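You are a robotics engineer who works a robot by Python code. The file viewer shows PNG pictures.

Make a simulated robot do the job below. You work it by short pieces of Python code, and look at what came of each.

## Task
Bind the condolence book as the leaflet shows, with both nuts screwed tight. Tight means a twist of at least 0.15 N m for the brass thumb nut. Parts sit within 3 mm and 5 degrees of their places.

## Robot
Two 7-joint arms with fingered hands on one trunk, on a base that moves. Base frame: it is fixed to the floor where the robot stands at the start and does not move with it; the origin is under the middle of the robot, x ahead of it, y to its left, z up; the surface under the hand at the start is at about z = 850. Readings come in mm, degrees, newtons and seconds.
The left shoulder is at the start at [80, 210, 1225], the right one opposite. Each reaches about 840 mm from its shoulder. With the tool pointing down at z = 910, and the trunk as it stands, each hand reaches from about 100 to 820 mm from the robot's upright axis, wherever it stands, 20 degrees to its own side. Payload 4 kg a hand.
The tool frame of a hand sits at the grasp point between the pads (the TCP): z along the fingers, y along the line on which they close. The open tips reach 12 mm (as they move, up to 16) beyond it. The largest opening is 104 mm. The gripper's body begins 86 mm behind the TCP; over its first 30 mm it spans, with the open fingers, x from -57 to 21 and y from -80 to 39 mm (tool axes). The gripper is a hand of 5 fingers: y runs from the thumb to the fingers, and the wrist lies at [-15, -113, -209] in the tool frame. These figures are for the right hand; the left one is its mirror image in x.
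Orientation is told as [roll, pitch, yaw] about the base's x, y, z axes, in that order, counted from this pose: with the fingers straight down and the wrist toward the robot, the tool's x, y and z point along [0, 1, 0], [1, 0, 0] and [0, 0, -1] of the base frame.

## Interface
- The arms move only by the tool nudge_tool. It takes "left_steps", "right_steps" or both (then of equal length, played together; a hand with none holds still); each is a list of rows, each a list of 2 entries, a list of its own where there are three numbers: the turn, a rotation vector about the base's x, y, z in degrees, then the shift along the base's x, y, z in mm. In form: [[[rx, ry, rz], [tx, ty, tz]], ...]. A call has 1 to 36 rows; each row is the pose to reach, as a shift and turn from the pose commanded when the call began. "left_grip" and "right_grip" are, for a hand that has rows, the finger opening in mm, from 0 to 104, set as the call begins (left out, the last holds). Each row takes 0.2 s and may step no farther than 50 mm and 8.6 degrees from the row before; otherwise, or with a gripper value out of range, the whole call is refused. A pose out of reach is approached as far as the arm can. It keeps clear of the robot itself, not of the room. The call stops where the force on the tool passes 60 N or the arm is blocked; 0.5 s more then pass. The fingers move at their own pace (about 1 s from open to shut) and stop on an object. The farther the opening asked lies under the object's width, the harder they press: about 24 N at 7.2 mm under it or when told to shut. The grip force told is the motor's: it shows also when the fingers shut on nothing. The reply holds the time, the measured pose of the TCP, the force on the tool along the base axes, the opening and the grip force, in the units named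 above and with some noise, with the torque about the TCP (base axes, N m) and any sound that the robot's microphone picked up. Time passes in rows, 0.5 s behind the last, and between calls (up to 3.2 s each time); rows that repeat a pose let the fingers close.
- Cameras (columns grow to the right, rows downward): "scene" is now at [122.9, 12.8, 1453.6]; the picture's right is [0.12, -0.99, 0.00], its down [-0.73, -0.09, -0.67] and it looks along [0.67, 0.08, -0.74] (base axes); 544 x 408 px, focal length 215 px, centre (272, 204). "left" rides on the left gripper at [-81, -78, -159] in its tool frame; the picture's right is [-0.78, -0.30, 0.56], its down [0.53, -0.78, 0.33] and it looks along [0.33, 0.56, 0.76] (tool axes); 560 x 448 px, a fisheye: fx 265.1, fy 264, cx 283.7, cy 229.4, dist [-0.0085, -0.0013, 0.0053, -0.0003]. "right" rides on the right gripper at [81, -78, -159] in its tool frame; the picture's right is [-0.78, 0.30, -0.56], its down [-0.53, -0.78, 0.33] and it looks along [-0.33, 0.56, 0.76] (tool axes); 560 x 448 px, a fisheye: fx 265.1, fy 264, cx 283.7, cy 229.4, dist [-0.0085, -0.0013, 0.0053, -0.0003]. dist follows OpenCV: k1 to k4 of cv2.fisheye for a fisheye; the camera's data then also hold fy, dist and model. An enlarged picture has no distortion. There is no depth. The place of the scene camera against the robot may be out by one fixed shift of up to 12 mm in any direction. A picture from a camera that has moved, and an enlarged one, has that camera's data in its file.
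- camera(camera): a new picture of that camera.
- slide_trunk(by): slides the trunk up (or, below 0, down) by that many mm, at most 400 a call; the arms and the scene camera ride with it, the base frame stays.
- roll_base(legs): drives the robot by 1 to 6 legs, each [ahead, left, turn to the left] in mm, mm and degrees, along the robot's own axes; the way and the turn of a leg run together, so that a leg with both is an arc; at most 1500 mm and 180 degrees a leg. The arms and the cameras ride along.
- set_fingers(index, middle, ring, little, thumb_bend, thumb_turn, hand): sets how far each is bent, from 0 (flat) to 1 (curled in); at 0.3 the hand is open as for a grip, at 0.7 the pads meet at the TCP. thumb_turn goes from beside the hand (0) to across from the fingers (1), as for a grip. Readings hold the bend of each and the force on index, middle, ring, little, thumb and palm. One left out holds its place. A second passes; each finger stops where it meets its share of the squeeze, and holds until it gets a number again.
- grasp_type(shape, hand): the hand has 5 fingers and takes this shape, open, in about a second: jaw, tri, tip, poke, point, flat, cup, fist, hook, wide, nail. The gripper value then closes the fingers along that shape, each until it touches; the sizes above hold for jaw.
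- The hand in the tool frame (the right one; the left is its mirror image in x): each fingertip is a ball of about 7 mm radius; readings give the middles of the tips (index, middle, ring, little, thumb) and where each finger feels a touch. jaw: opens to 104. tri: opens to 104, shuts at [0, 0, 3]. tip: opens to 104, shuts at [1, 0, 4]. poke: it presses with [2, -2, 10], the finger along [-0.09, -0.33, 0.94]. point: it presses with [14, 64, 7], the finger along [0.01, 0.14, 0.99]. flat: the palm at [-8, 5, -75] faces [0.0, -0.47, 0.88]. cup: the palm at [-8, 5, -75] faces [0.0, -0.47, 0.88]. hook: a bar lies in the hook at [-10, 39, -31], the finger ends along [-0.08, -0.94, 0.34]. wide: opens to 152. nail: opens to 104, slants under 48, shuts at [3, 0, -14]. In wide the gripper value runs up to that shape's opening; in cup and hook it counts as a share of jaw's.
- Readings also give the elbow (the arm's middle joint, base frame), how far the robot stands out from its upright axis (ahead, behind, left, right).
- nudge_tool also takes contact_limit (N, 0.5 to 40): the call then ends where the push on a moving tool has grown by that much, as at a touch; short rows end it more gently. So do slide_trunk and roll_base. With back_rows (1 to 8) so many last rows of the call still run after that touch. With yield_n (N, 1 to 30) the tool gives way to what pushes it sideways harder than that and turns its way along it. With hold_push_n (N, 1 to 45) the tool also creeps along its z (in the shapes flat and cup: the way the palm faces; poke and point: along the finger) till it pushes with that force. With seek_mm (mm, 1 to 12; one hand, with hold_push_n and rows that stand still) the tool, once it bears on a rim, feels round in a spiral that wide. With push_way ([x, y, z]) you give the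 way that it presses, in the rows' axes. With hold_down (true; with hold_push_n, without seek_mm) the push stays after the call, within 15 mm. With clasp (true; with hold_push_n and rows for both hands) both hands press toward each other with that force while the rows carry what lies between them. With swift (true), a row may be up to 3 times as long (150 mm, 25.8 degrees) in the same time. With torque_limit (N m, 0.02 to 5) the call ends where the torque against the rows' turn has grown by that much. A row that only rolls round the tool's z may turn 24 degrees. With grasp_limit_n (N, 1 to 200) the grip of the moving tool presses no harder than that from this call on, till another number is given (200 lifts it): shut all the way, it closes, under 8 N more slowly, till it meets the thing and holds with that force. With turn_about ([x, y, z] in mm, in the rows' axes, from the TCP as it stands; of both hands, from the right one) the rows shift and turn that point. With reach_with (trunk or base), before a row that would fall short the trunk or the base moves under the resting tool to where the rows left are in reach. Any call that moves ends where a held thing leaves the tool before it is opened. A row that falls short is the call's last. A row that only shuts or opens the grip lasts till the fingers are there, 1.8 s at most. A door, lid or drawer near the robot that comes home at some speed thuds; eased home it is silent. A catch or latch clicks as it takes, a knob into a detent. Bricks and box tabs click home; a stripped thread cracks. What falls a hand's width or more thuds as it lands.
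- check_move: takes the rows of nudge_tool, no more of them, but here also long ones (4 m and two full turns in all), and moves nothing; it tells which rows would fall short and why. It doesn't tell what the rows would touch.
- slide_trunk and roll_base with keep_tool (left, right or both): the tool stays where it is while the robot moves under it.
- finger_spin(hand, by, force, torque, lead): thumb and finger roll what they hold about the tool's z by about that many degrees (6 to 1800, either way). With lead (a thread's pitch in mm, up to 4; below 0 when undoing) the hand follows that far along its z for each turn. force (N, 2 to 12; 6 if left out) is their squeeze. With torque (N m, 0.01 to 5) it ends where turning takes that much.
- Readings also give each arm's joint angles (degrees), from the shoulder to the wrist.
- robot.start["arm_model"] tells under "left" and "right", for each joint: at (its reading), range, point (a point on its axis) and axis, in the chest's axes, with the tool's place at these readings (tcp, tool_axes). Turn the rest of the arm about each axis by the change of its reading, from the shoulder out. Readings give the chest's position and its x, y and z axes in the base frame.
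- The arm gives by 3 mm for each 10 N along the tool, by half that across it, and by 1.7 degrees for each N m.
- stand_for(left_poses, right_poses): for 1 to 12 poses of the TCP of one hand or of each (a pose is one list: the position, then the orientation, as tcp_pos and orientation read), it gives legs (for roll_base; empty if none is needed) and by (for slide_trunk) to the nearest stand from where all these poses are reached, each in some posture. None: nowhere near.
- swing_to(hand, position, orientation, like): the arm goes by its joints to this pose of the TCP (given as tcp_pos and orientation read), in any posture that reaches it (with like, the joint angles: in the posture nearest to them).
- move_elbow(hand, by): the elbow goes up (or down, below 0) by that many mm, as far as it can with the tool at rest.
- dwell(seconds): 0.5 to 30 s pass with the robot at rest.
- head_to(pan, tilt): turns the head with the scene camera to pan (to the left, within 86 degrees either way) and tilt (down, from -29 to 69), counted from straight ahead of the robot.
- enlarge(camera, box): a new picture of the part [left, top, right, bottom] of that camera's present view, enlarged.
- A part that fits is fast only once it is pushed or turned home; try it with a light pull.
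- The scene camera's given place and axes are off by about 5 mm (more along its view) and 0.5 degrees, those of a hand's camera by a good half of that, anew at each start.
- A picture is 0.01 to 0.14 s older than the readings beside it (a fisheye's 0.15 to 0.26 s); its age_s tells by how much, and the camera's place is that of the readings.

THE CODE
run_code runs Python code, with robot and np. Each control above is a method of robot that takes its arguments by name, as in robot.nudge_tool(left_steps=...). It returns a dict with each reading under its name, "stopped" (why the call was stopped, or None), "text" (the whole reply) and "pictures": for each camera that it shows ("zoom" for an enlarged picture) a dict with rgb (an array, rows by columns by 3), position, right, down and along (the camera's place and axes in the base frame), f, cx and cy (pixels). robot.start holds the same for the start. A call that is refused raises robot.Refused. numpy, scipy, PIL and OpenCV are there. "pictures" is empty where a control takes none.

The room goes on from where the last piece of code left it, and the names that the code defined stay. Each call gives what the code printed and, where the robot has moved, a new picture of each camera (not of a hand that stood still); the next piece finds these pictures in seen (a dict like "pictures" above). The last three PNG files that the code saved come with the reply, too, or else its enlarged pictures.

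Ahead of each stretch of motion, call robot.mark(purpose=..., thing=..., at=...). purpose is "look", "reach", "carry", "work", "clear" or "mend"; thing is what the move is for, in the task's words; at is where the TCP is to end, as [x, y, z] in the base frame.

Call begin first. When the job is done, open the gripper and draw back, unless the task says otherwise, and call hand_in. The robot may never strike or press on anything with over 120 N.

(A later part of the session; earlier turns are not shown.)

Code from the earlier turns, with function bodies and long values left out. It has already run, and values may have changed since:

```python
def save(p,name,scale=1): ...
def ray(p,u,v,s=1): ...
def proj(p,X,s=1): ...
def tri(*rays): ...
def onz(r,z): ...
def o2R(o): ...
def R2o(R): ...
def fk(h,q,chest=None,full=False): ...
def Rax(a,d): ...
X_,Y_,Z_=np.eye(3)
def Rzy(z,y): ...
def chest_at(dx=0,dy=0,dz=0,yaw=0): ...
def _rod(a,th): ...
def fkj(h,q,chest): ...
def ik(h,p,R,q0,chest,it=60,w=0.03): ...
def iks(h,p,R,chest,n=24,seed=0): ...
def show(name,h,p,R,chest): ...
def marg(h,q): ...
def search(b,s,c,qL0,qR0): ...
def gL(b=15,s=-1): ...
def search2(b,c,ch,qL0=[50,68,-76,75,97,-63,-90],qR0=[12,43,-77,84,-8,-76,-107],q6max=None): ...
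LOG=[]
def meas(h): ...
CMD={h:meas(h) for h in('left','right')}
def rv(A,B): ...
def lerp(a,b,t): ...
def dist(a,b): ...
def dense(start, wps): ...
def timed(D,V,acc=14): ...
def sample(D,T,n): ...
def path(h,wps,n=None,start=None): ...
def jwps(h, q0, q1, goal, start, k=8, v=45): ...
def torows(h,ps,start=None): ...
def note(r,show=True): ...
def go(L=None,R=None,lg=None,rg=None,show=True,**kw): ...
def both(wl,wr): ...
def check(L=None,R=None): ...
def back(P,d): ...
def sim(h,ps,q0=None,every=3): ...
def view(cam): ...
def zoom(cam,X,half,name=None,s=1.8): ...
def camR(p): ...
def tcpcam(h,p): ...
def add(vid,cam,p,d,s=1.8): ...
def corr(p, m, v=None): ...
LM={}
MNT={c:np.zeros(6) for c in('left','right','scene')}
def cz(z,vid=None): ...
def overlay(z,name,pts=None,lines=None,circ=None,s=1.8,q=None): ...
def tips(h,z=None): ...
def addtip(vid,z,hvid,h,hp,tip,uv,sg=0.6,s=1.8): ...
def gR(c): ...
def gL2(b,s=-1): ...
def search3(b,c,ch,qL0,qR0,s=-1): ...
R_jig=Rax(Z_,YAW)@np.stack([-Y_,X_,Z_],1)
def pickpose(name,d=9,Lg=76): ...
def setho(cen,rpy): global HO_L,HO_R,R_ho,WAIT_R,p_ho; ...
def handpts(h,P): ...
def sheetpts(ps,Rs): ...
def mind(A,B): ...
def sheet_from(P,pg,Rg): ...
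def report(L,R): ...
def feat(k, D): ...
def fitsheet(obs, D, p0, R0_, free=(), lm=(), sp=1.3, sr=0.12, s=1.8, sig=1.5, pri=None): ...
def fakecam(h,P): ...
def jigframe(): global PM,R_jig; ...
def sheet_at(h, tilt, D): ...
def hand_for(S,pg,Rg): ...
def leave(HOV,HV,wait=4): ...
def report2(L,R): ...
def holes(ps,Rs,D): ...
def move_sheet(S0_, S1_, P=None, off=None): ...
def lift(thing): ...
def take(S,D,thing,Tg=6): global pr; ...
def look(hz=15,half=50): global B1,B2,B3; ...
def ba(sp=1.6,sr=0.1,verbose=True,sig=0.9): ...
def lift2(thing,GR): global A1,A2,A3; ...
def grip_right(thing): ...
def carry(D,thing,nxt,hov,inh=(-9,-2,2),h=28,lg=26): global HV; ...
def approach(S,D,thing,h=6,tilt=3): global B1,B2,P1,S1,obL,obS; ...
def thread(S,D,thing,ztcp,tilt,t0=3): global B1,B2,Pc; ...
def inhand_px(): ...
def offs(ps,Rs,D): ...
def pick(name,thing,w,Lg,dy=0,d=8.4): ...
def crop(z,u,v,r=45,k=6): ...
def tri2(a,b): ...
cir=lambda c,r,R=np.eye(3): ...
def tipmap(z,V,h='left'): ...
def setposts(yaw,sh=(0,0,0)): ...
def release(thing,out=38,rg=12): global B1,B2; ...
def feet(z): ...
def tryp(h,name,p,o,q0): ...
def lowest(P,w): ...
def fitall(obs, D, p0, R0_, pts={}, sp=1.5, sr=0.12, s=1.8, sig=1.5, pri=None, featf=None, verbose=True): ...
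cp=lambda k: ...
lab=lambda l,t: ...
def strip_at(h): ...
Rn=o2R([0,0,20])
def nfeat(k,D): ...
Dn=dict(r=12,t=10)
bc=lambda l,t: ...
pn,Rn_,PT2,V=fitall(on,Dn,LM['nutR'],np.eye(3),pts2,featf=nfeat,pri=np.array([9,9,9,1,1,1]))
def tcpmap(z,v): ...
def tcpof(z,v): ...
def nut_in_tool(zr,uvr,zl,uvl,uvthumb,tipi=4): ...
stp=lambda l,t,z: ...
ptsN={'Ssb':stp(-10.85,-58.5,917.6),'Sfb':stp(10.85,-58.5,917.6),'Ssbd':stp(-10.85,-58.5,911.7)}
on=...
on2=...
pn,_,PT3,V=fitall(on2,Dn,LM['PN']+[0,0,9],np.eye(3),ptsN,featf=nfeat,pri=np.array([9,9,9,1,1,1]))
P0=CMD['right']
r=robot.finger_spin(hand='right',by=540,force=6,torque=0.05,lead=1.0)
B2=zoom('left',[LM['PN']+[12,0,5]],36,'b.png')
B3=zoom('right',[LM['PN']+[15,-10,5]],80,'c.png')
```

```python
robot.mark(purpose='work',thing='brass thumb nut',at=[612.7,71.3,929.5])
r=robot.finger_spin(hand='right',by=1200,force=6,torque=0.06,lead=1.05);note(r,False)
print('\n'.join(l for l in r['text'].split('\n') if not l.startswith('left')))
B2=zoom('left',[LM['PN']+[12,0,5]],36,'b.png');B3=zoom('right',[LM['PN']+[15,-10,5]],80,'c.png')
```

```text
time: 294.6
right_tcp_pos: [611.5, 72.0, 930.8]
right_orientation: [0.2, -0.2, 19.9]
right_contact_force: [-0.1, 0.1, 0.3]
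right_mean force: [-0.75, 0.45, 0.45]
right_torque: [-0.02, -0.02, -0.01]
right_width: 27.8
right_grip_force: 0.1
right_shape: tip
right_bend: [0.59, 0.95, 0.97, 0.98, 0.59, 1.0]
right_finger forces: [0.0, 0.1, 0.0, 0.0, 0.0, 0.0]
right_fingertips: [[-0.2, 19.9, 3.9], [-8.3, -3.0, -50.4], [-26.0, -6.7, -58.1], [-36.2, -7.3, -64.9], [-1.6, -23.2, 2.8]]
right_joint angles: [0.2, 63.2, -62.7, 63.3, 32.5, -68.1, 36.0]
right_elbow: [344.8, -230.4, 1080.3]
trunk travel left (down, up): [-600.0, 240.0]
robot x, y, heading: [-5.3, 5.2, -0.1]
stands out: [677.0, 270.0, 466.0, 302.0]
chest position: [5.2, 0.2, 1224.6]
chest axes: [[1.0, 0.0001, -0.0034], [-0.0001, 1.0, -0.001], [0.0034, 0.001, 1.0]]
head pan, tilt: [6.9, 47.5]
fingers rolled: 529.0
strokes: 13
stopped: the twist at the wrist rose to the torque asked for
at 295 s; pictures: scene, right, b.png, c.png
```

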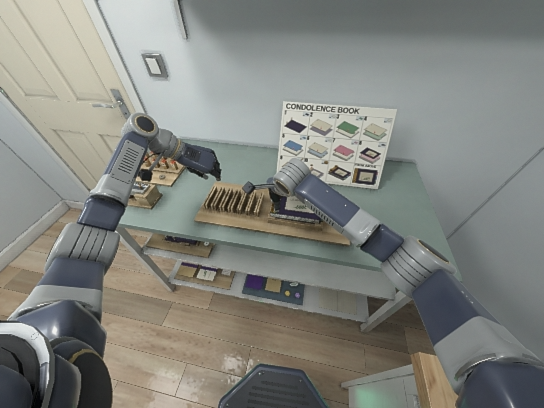

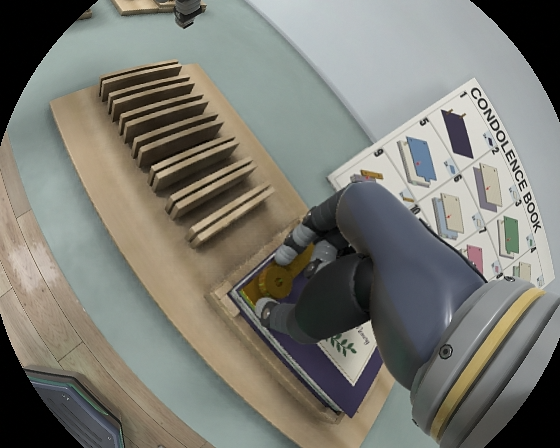

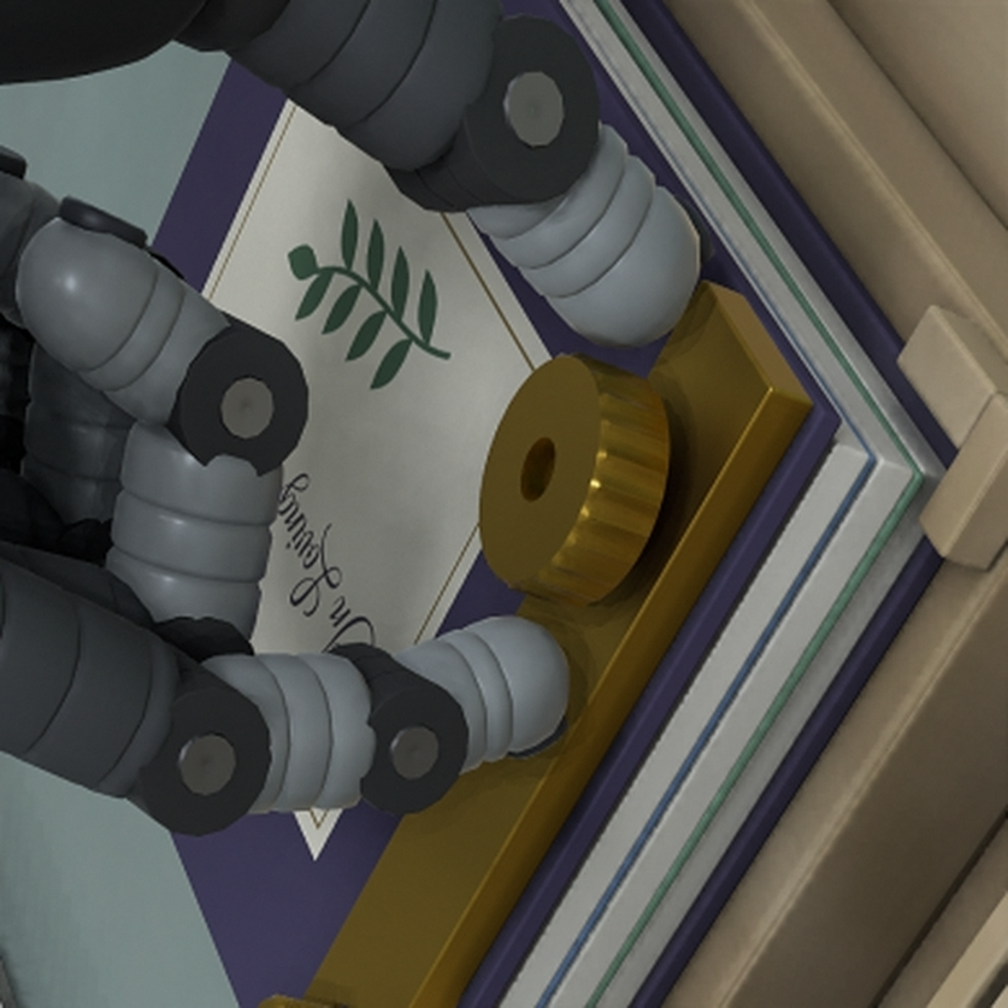

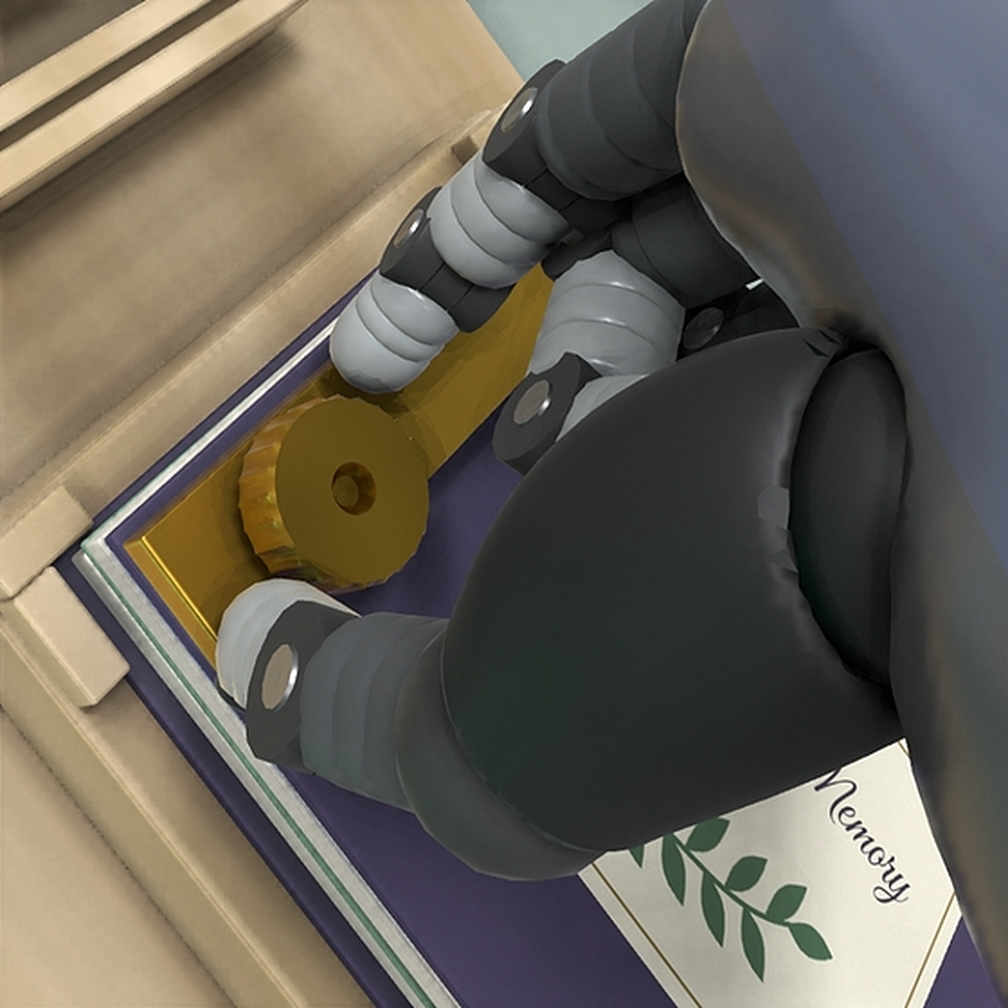

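```python
on3=on2[:3]+[(B2,{'top':(538,469),'Ssb':(772,389),'Sfb':(706,281),'Ssbd':(813,403),'Lst':(316,860)}),(B3,{'top':(353,489),'PN':(345,491),'Ssb':(139,537),'Ssbd':(122,541)})]
pn,_,PT3,V=fitall(on3,Dn,LM['PN']+[0,0,2],np.eye(3),ptsN,featf=nfeat,pri=np.array([9,9,9,1,1,1]));print('nut top - post top (x,y,z)',pn-LM['PN'],'strip top',PT3['Ssb'][2])
tc,Rt=tcpof(B3,V[4]);print('nut top in tool',(pn-tc)@Rt)
```

```text
rms 1.77 [('scene', 'Sfb', [-1.6, 2.8]), ('scene', 'gN', [1.8, -3.6]), ('right', 'gN', [5.5, -2.0]), ('right', 'Ssb', [1.7, -5.5]), ('right', 'Sfb', [-0.6, 3.0]), ('right', 'Lfb', [-2.9, 0.8])] sd [0.26 0.35 0.35 1.   1.   1.  ]
   scene [-1.23 -0.12  0.53 -0.03 -0.04 -0.01]
   left [ 0.   -3.15 -1.51  0.12  0.04 -0.01]
   right [ 3.36 -0.39 -1.31  0.18  0.04 -0.11]
   left [ 0.08 -2.33 -1.56  0.03  0.06 -0.04]
   right [-0.25 -0.02  0.41 -0.03  0.02  0.06]
nut top - post top (x,y,z) [-0.2  -0.3   2.34] strip top 917.3746318832667
nut top in tool [-1.84 -2.45  0.64]
at 295 s; pictures: none, as the robot has not moved
```

```python
P0=(np.array([613.2,71.2,929.5]),Rn);CMD['right']=P0
Pg=(P0[0]+Rn@[-1.3,-.5,1.0],Rn)
robot.mark(purpose='work',thing='brass thumb nut',at=[float(x) for x in Pg[0]])
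r=go(None,[Pg]*3,rg=10,grasp_limit_n=200,show=False);print(r['right_contact_force'],r['right_torque'],r['right_finger forces'],r['right_width'],r['right_fingertips'],r.get('right_touch'))
```

```text
[-0.4, 1.3, -0.1] [0.03, -0.01, 0.01] [22.2, 0.0, 0.0, 0.0, 22.3, 0.0] 17.0 [[0.6, 15.1, 3.4], [-8.3, -2.7, -52.5], [-25.4, -7.2, -60.9], [-36.3, -8.2, -66.5], [0.9, -18.2, 3.2]] [[1.1, 11.1, 3.5], None, None, None, [0.0, -13.2, 2.0]]
at 296 s; pictures: scene, right
```

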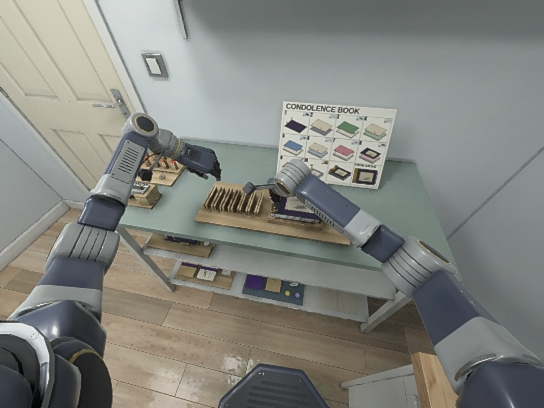

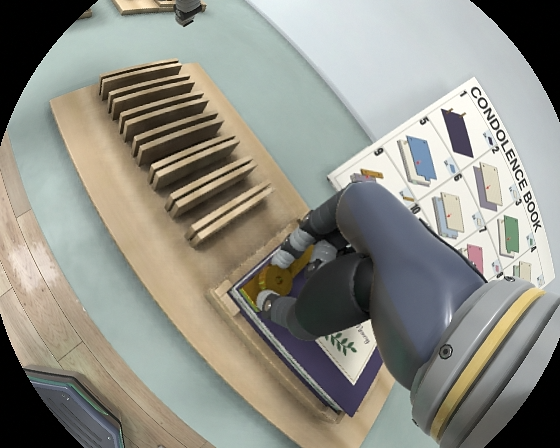

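```python
def turnrows(P,ax_tool,step,n,lead=1.25):
    c=P[0]+P[1]@ax_tool;out=[]
    for k in range(1,n+1):
        Rz=Rax(Z_,-step*k);out.append((c+Rz@(P[0]-c)+[0,0,-lead*step*k/360],Rz@P[1]))
    return out
P0=CMD['right'];rows=turnrows(P0,np.array([.5,-1.4,0]),2.5,22)
print(min(round(mind(handpts('right',b),handpts('left',CMD['left']))) for b in rows))
r=go(None,rows,torque_limit=0.2,show=False);print(r['stopped'],r['right_orientation'],r['right_contact_force'],r['right_torque'],r['right_finger forces'],r['right_fingertips'],r.get('right_touch'),[k for k in r if k not in robot.start],r['time'])
B2=zoom('left',[LM['PN']+[12,0,5]],36,'b.png');B3=zoom('right',[LM['PN']+[15,-10,5]],80,'c.png')
```

```text
36
stopped in row 10 (right hand): the torque grew by the amount asked; the commanded pose is now the measured one [0.5, -0.2, -3.3] [-0.2, 2.4, 0.2] [0.05, -0.01, 0.14] [20.7, 0.1, 0.1, 0.0, 19.5, 0.1] [[2.1, 14.5, 4.6], [-8.4, -2.1, -58.8], [-25.7, -4.5, -66.5], [-37.0, -6.7, -70.9], [-0.5, -17.0, 2.8]] [[-0.4, 10.9, 4.0], None, None, None, [-0.6, -11.5, 3.3]] ['right_touch', "right joints allow a turn about the tool's z of", 'stopped in row 10 (right hand)'] 299.6
at 300 s; pictures: scene, right, b.png, c.png
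```

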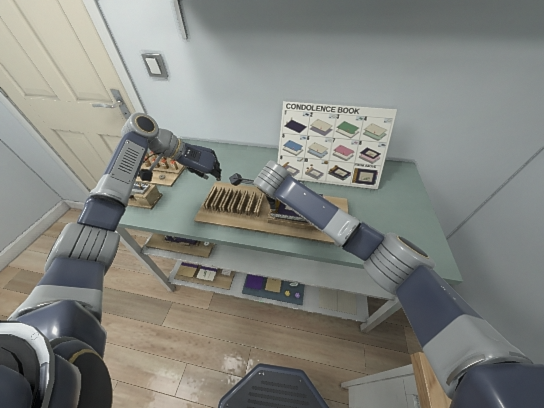

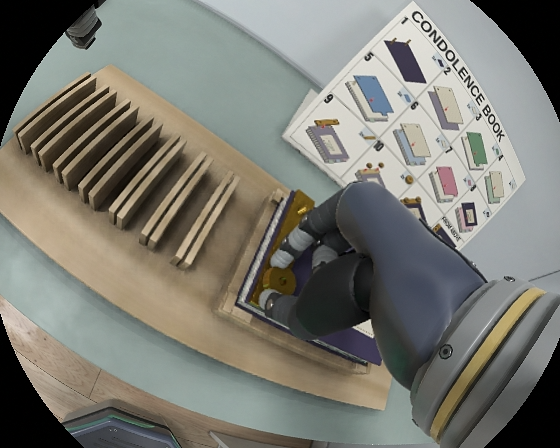

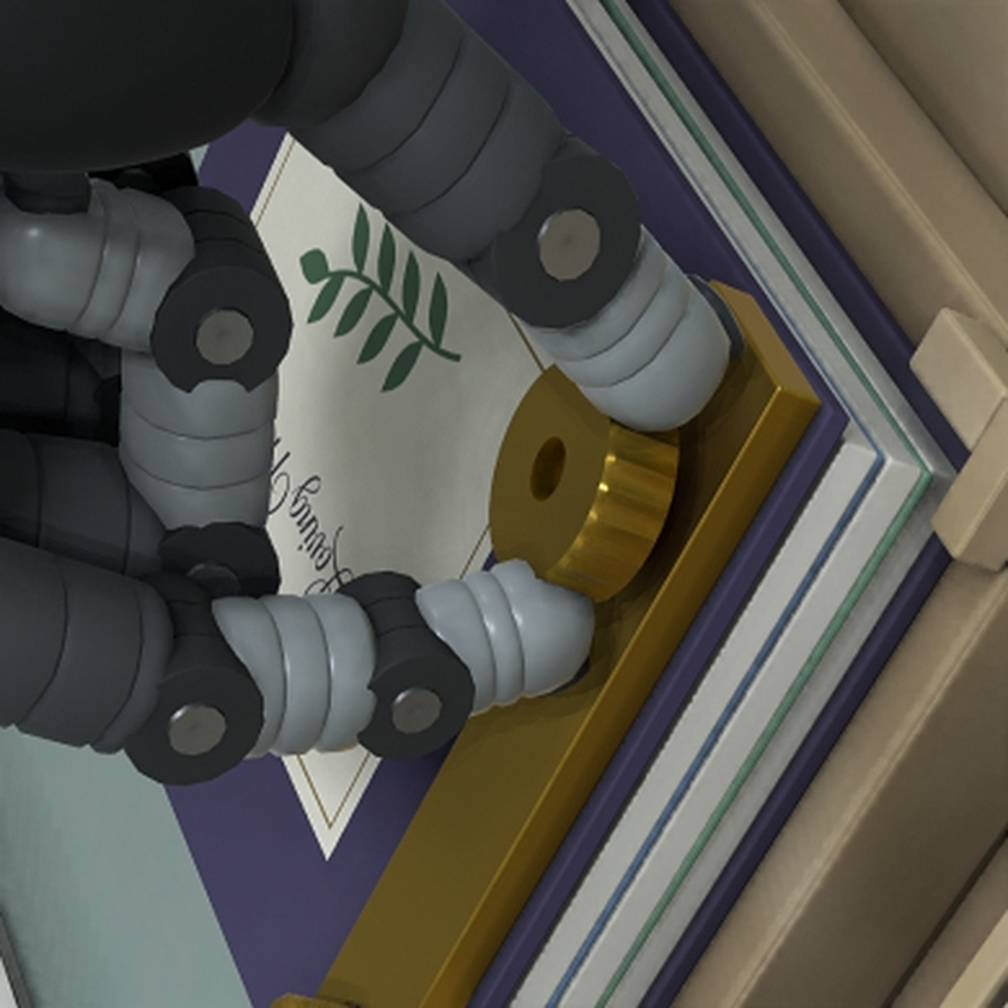

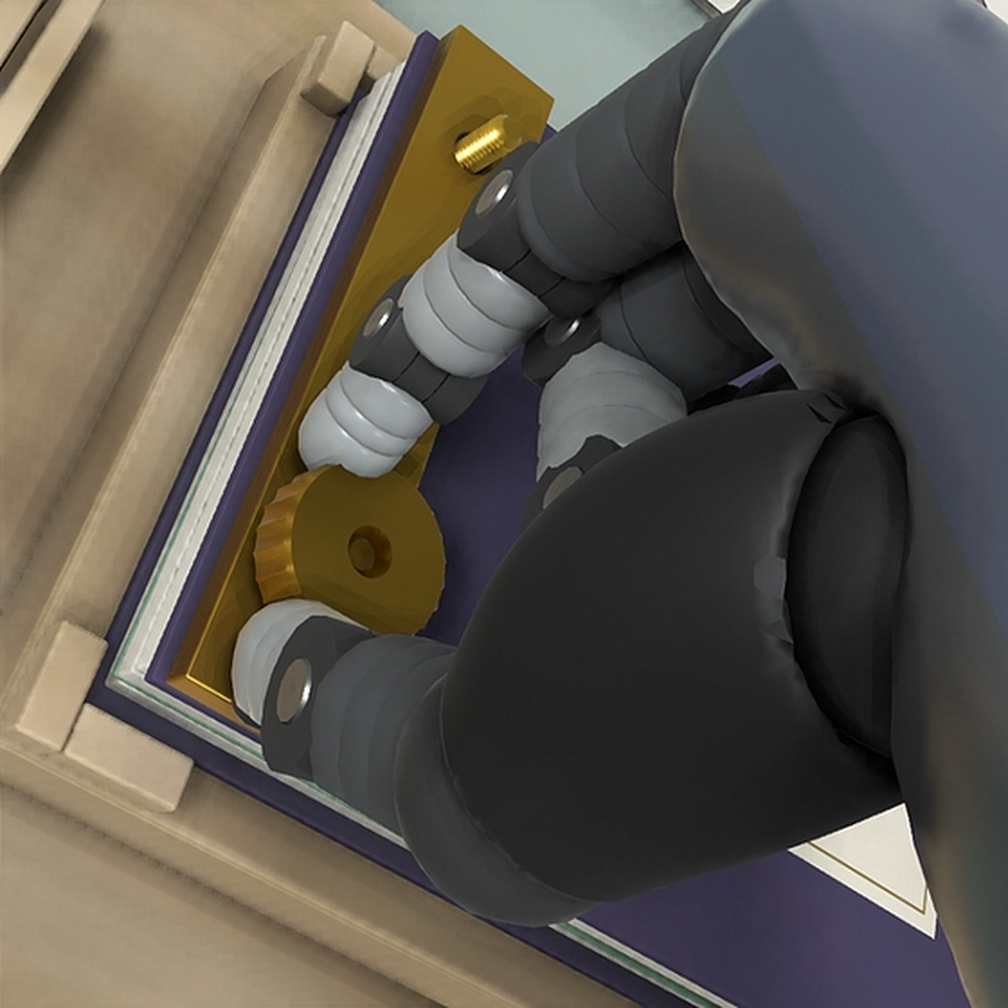

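```python
P0=(rows[8][0],o2R([0,0,-3.3]));CMD['right']=P0
rows=turnrows(P0,np.array([.8,-1.2,0]),2,4)
r=go(None,rows,torque_limit=0.16,show=False);print(r['stopped'],r['right_orientation'],r['right_contact_force'],r['right_torque'],r['right_finger forces'],r['right_fingertips'],r.get('right_touch'),[k for k in r if k not in robot.start],r['time'])
B2=zoom('left',[LM['PN']+[12,0,5]],36,'b.png');B3=zoom('right',[LM['PN']+[15,-10,5]],80,'c.png')
```

```text
stopped in row 2 (right hand): the held thing left the tool; the commanded pose is now the measured one [0.7, -0.6, -4.1] [2.6, 4.0, 1.1] [-0.02, -0.03, -0.03] [0.1, 0.0, 0.0, 0.0, 0.0, 0.0] [[2.3, 5.6, 1.4], [-8.3, -4.7, -51.9], [-25.0, -6.1, -60.3], [-35.8, -7.6, -65.3], [8.6, 1.1, -2.6]] None ["right joints allow a turn about the tool's z of", 'stopped in row 2 (right hand)'] 300.4
at 300 s; pictures: scene, right, b.png, c.png
```

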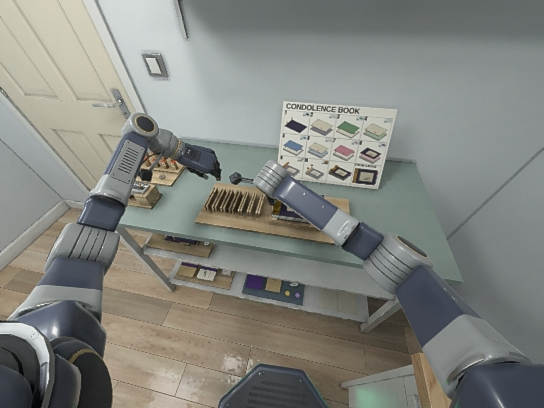

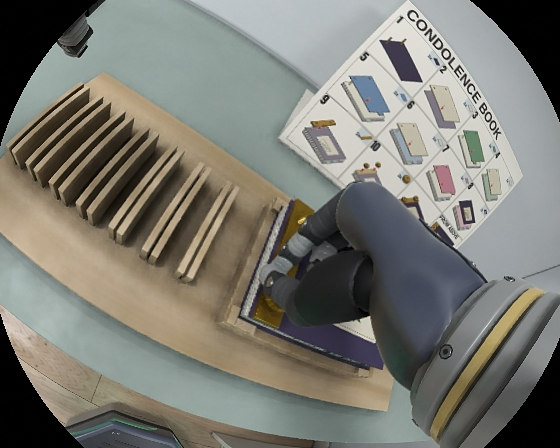

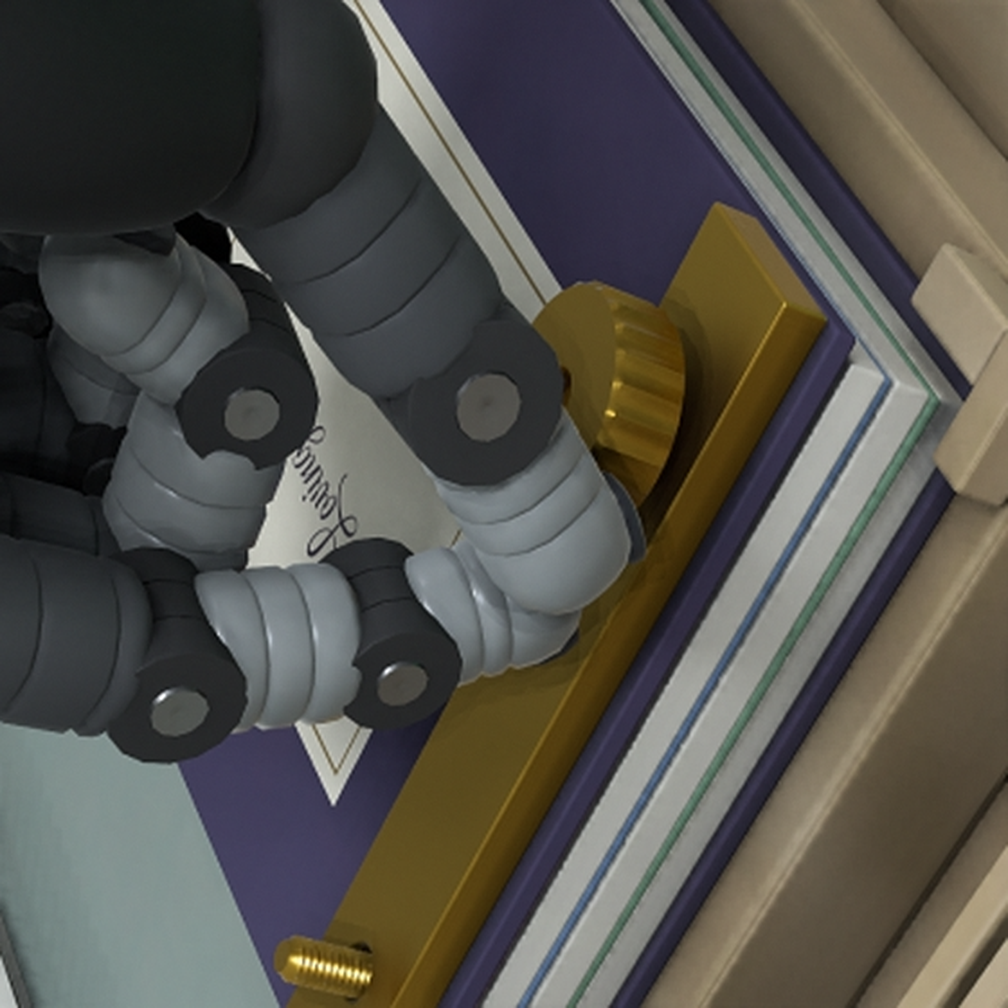

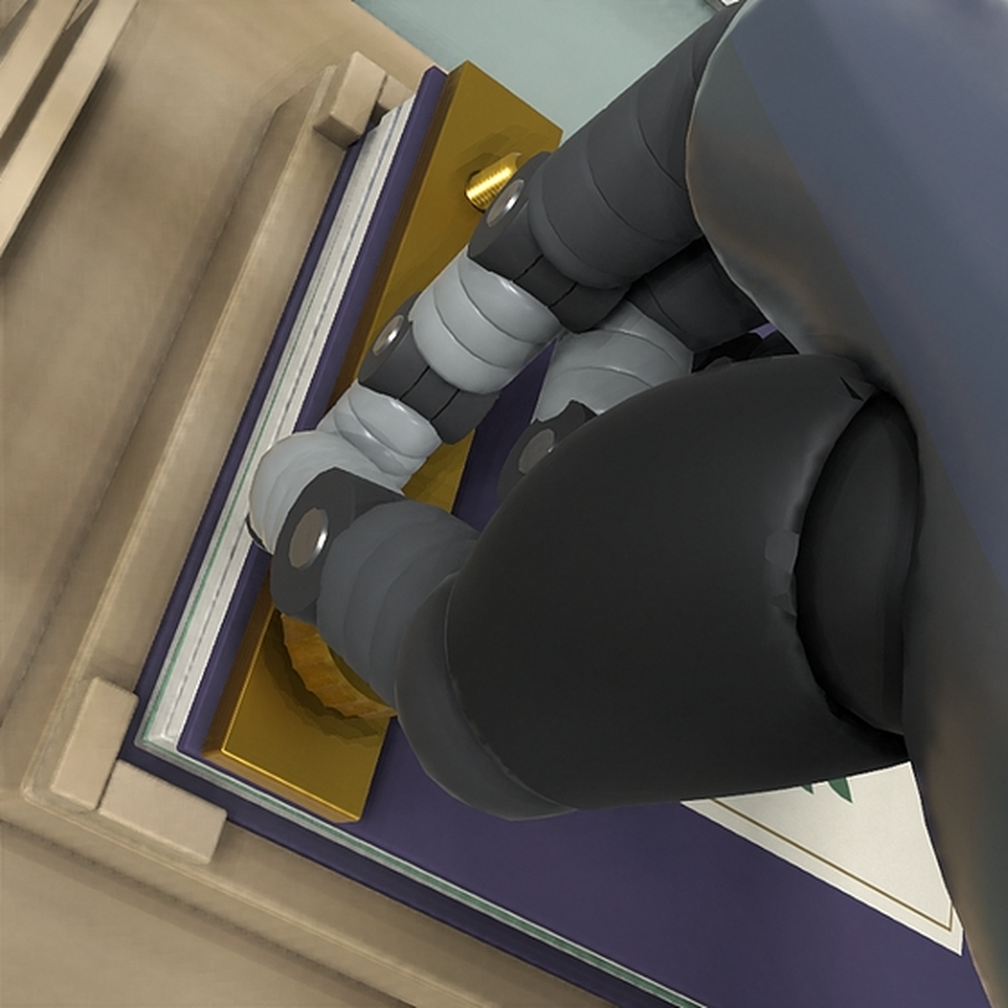

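```python
print(r['text'])
for x in LOG[-4:]:print(x['time'],x['right_tcp_pos'],x['right_orientation'],x['chest position'],x['left_tcp_pos'])
B1=zoom('scene',[PM+[0,-40,0]],44,'a.png')
on4=on2[:3]+[(B3,{'Ssb':(222,752),'Sfb':(362,818),'Ssbd':(201,752),'Lfb':(961,954),'gF':(480,193)})]
on4[1]=on2[1]
_,_,PT4,V=fitall(on4,Dn,LM['PN']+[0,0,2],np.eye(3),ptsN,featf=nfeat,pri=np.array([1,1,1,1,1,1]))
tc,Rt=tcpof(B3,V[3]);print('tcp',tc,'nut top in tool',(LM['PN']+[0,0,2.3]-tc)@Rt)
```

```text
time: 300.4
left_tcp_pos: [642.6, 286.1, 998.3]
left_orientation: [25.0, -0.1, -94.6]
left_contact_force: [0.5, 0.4, 0.6]
left_torque: [-0.01, 0.02, -0.01]
left_width: 27.6
left_grip_force: 0.0
left_shape: tip
left_bend: [0.59, 0.93, 0.95, 0.96, 0.59, 1.0]
left_finger forces: [0.1, 0.0, 0.0, 0.0, 0.1, 0.0]
left_fingertips: [[-0.4, 20.3, 4.0], [8.6, -3.9, -47.5], [24.9, -7.4, -55.5], [35.3, -7.7, -62.1], [0.1, -21.4, 3.6]]
left_joint angles: [38.5, 69.6, -45.9, 48.5, 84.6, -87.4, -103.3]
left_elbow: [286.8, 394.0, 1106.2]
right_tcp_pos: [613.0, 73.8, 931.1]
right_orientation: [0.7, -0.6, -4.1]
right_contact_force: [2.6, 4.0, 1.1]
right_torque: [-0.02, -0.03, -0.03]
right_width: 9.6
right_grip_force: 18.5
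right_shape: tip
right_bend: [0.71, 0.96, 0.98, 0.99, 0.75, 0.99]
right_finger forces: [0.1, 0.0, 0.0, 0.0, 0.0, 0.0]
right_fingertips: [[2.3, 5.6, 1.4], [-8.3, -4.7, -51.9], [-25.0, -6.1, -60.3], [-35.8, -7.6, -65.3], [8.6, 1.1, -2.6]]
right_joint angles: [-7.4, 63.9, -60.9, 59.4, 19.9, -79.5, 61.9]
right_elbow: [344.0, -194.2, 1085.3]
right joints allow a turn about the tool's z of: [50.0, -100.0]
trunk travel left (down, up): [-600.0, 240.0]
robot x, y, heading: [-5.2, 5.2, -0.1]
stands out: [677.0, 270.0, 467.0, 280.0]
chest position: [5.0, 1.9, 1225.7]
chest axes: [[1.0, 0.0001, -0.0039], [-0.0001, 1.0, -0.0019], [0.0039, 0.0019, 1.0]]
head pan, tilt: [6.9, 47.5]
stopped in row 2 (right hand): the held thing left the tool; the commanded pose is now the measured one
294.6 [611.5, 72.0, 930.8] [0.2, -0.2, 19.9] [5.2, 0.2, 1224.6] [644.2, 286.1, 998.6]
295.9 [611.4, 71.8, 930.4] [0.3, -0.2, 19.9] [5.0, 0.6, 1224.6] [644.3, 286.0, 998.4]
299.6 [611.9, 73.5, 929.2] [0.5, -0.2, -3.3] [5.1, 0.6, 1224.6] [644.5, 284.8, 999.7]
300.4 [613.0, 73.8, 931.1] [0.7, -0.6, -4.1] [5.0, 1.9, 1225.7] [642.6, 286.1, 998.3]
rms 38.21 [('scene', 'Sfb', [0.1, 3.2]), ('scene', 'gN', [-0.2, -4.5]), ('right', 'gN', [-0.7, -18.4]), ('right', 'Sfb', [11.5, -3.9]), ('right', 'Ssbd', [-1.3, 6.8]), ('right', 'Lfb', [-111.1, 232.5]), ('right', 'Ssb', [-1.0, -2.5]), ('right', 'Sfb', [-3.7, 4.1]), ('right', 'Lfb', [3.1, -6.0]), ('right', 'gF', [7.9, 3.9])] sd [1. 1. 1. 1. 1. 1.]
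   scene [-0.97 -0.5   0.25 -0.05 -0.03  0.01]
   left [ 0.07 -3.61 -1.47  0.12  0.1   0.01]
   right [ 7.82  5.27 -1.76  0.64  0.01 -6.02]
   right [ 5.65  6.01  0.76 -0.13 -0.18  0.02]
tcp [618.87  79.67 931.29] nut top in tool [-10.68  -8.51   0.63]
at 300 s; pictures: a.png
```

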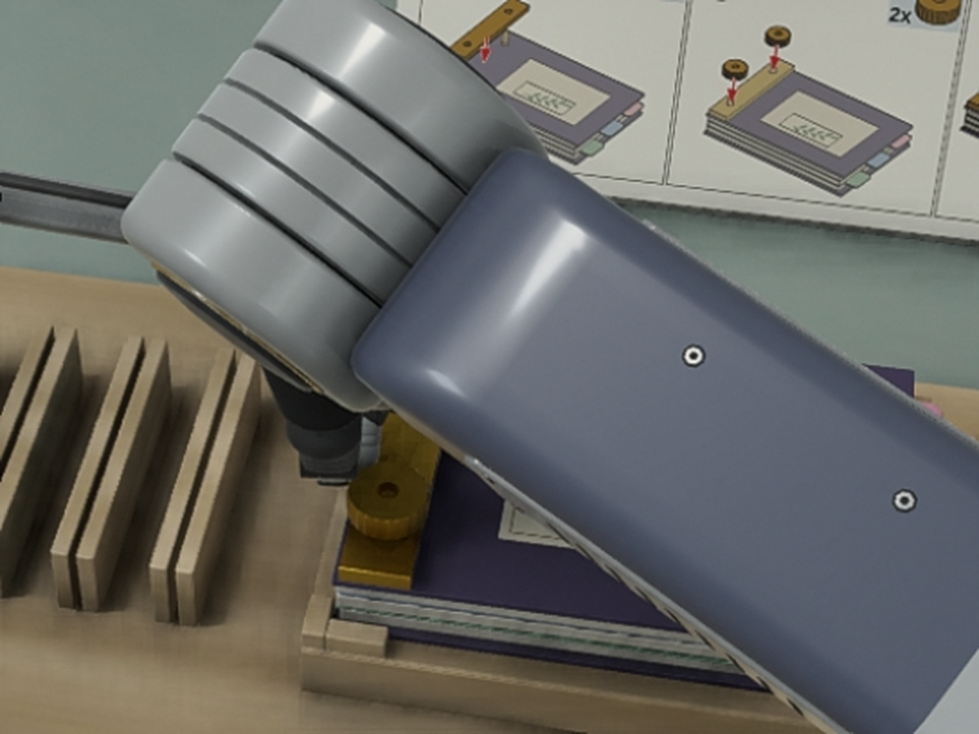

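```python
Bw=zoom('scene',[[640,80,880]],95,'a.png')
P=[LM[k] for k in('board corner','BFR','JA','nutB','PN','PF','blue bot near','cover bot near')]+[PT2['b1'],PT2['b2'],PT2['b3'],PT2['b4']]
overlay(Bw,'o.png',pts=P,q=cz(Bw))
Lw=zoom('left',[[640,110,890]],120,'b.png')
overlay(Lw,'o1.png',pts=P+[PT3['Ssb'],PT3['Sfb'],PT3['Lst'],PT3['Lft']],q=corr(Lw,MNT['left'],np.array([0,-2.5,-1.5,.04,.06,-.02])))
```

```text
at 300 s; pictures: o.png, b.png, o1.png
```

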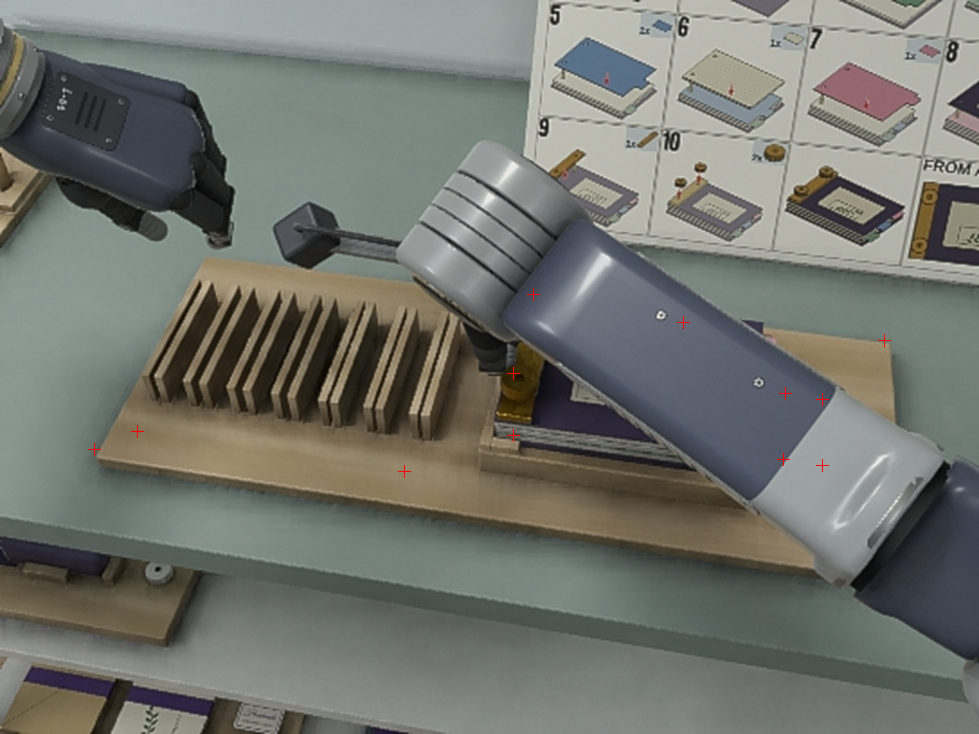

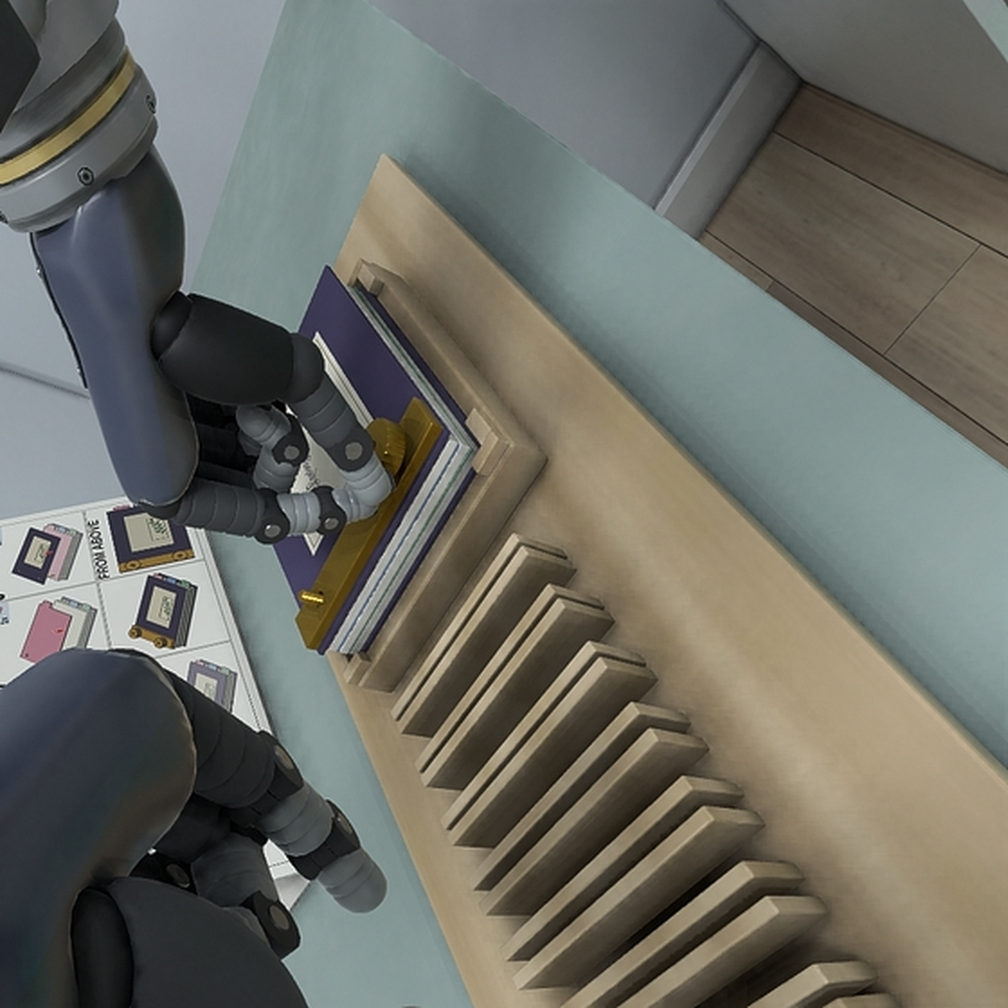

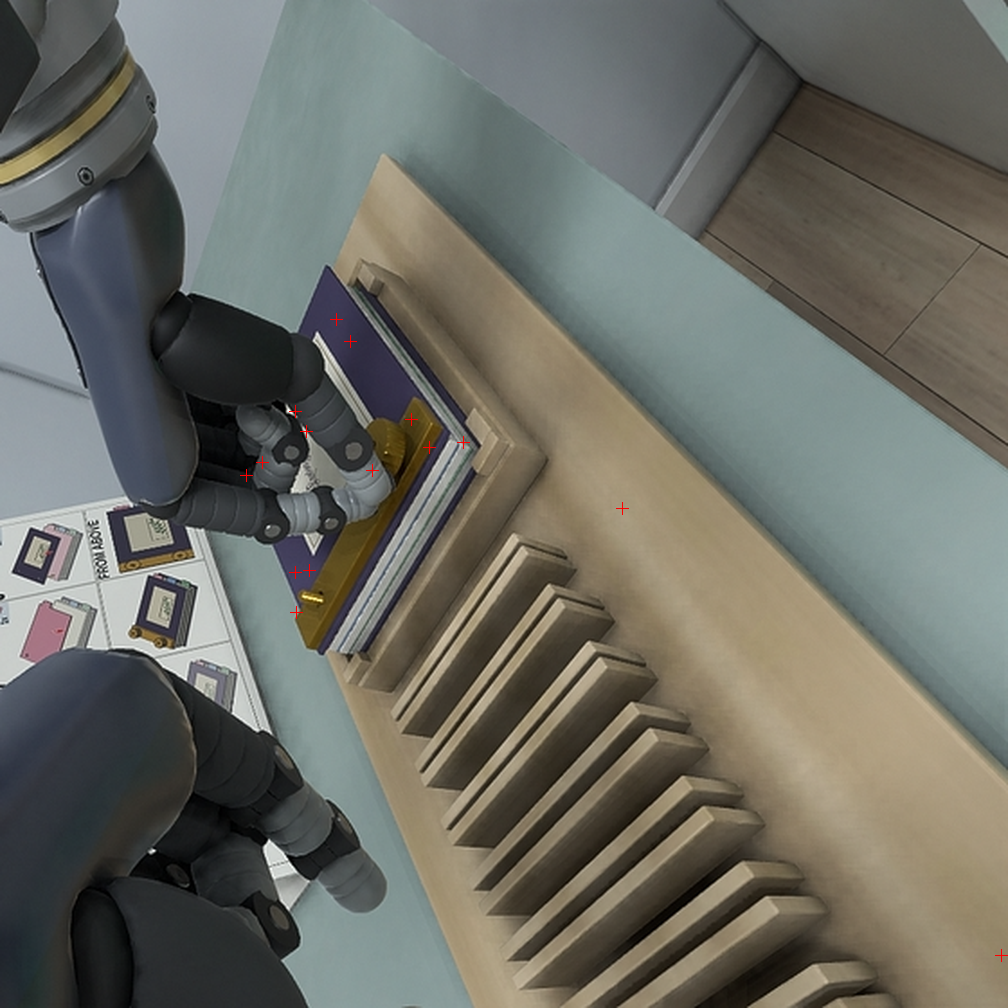

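```python
BODY={'b_'+k:np.array(v) for k,v in PT3.items()};BODY.update({'b_'+k:LM[k].copy() for k in LM});BODY['b_nutN']=LM['PN']+[0,0,2.3]
c0=PM.copy()
def bfeat(k,D): return BODY[k]-c0
B=lambda o:{'b_'+k:v for k,v in o.items()}
obd=[(B1,B({'Ssb':(340,568),'Sfb':(412,579),'nutN':(388,491),'Lsb':(499,539),'Cft':(914,369)})),
     (B2,B({'Ssb':(785,309),'Sfb':(719,201),'Ssbd':(826,320),'PF':(283,959),'Lst':(334,805)})),
     (B3,B({'Ssb':(222,752),'Sfb':(362,818),'Ssbd':(201,752),'Lfb':(961,954),'gF':(480,193)})),
     (Bw,B({'board corner':(99,456),'BFR':(890,342)}))]
pb,Rb,_,V=fitall(obd,None,c0,np.eye(3),{},featf=bfeat,pri=np.array([20,20,.2,.05,.05,5]),sp=1.5);print(pb-c0,rv(Rb,np.eye(3)))
tc,Rt=tcpof(B3,V[2]);nN=pb+Rb@bfeat('b_nutN',0);print('tcp',tc,'nut',nN,'nut top in tool',(nN-tc)@Rt)
```

```text
rms 62.11 [('scene', 'b_Cft', [0.3, 2.8]), ('left', 'b_Ssb', [1.5, -3.9]), ('left', 'b_Sfb', [-1.3, 3.4]), ('left', 'b_PF', [1.5, -2.7]), ('right', 'b_Sfb', [-4.4, 1.2]), ('right', 'b_Lfb', [9.8, -361.8]), ('right', 'b_gF', [1.3, 7.0])] sd [0.97 1.22 0.2  0.06 0.05 0.13]
   scene [ 0.32 -0.09  0.16  0.07  0.02 -0.12]
   left [ 0.82 -2.48 -1.87 -0.03 -0.08  0.01]
   right [-0.23  2.65  2.84 -0.37 -0.16  0.01]
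   scene [-0.88  0.05 -0.47 -0.08  0.06  0.11]
[-5.25 -5.04 -0.  ] [0.05 0.03 0.86]
tcp [612.94  75.81 933.75] nut [604.36  64.02 930.46] nut top in tool [-12.39  -7.77   3.06]
at 300 s; pictures: none, as the robot has not moved
```

```python
print({k:((v-c0)@R_jig).round(1).tolist() for k,v in PT3.items()})
obd[2]=(B3,B({'Ssb':(222,752),'Sfb':(362,818),'Ssbd':(201,752),'Lsb':(961,954),'gF':(480,193)}))
q=cz(B3);print(proj(q,[pb+Rb@bfeat('b_'+k,0) for k in('Lsb','Lfb','Lst','Lft')],1.8))
obd[2]=(B3,B({'Ssb':(222,752),'Sfb':(362,818),'Ssbd':(201,752),'gF':(480,193)}))
pb,Rb,_,V=fitall(obd,None,c0,np.eye(3),{},featf=bfeat,pri=np.array([20,20,.2,.05,.05,5]),sp=1.5);print(pb-c0,rv(Rb,np.eye(3)))
tc,Rt=tcpof(B3,V[2]);nN=pb+Rb@bfeat('b_nutN',0);print('tcp',tc,'nut',nN,'nut top in tool',(nN-tc)@Rt)
T,q=tipmap(B3,{'right':V[2]},'right')
overlay(B2,'o.png',lines=[cir(nN,11.5),cir(nN-[0,0,8.5],12)],circ=[(T[0],7),(T[4],7)],q=corr(B2,MNT['left'],V[1]))
overlay(B3,'o1.png',lines=[cir(nN,11.5),cir(nN-[0,0,8.5],12)],circ=[(T[0],7),(T[4],7)],q=q)
```

```text
{'Ssb': [-11.2, -58.6, -10.8], 'Sfb': [10.2, -58.8, -10.9], 'Ssbd': [-11.5, -58.7, -15.8], 'Lsb': [33.7, -34.2, -16.2], 'Lst': [34.1, 35.0, -16.1], 'Lft': [133.8, 34.8, -15.9], 'Lfb': [128.7, 31.1, -15.1], 'Csb': [-12.8, -58.7, -16.6], 'Cst': [-12.8, 58.8, -16.2], 'Cft': [155.4, 58.6, -16.5], 'Cfb': [155.3, -59.1, -16.5]}
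[[ 523.46  706.74]
 [ 986.48  583.53]
 [ 620.69  314.85]
 [1000.99  578.19]]
rms 1.66 [('left', 'b_Ssb', [1.6, -4.4]), ('left', 'b_Sfb', [-1.5, 3.5]), ('left', 'b_PF', [1.8, -2.5]), ('scene', 'b_board corner', [-0.0, 2.8])] sd [0.95 1.06 0.2  0.05 0.05 0.13]
   scene [ 0.29  0.1  -0.01  0.06  0.02 -0.07]
   left [ 0.35 -1.7  -1.6  -0.02 -0.05  0.05]
   right [ 0.32  1.24  1.49  0.01 -0.09 -0.12]
   scene [-0.97  0.25 -0.51 -0.09  0.06  0.18]
[-5.52 -4.33  0.01] [0.01 0.02 1.04]
tcp [613.14  75.04 931.69] nut [604.08  64.61 930.46] nut top in tool [-11.05  -8.32   1.  ]
at 300 s; pictures: o.png, o1.png
```

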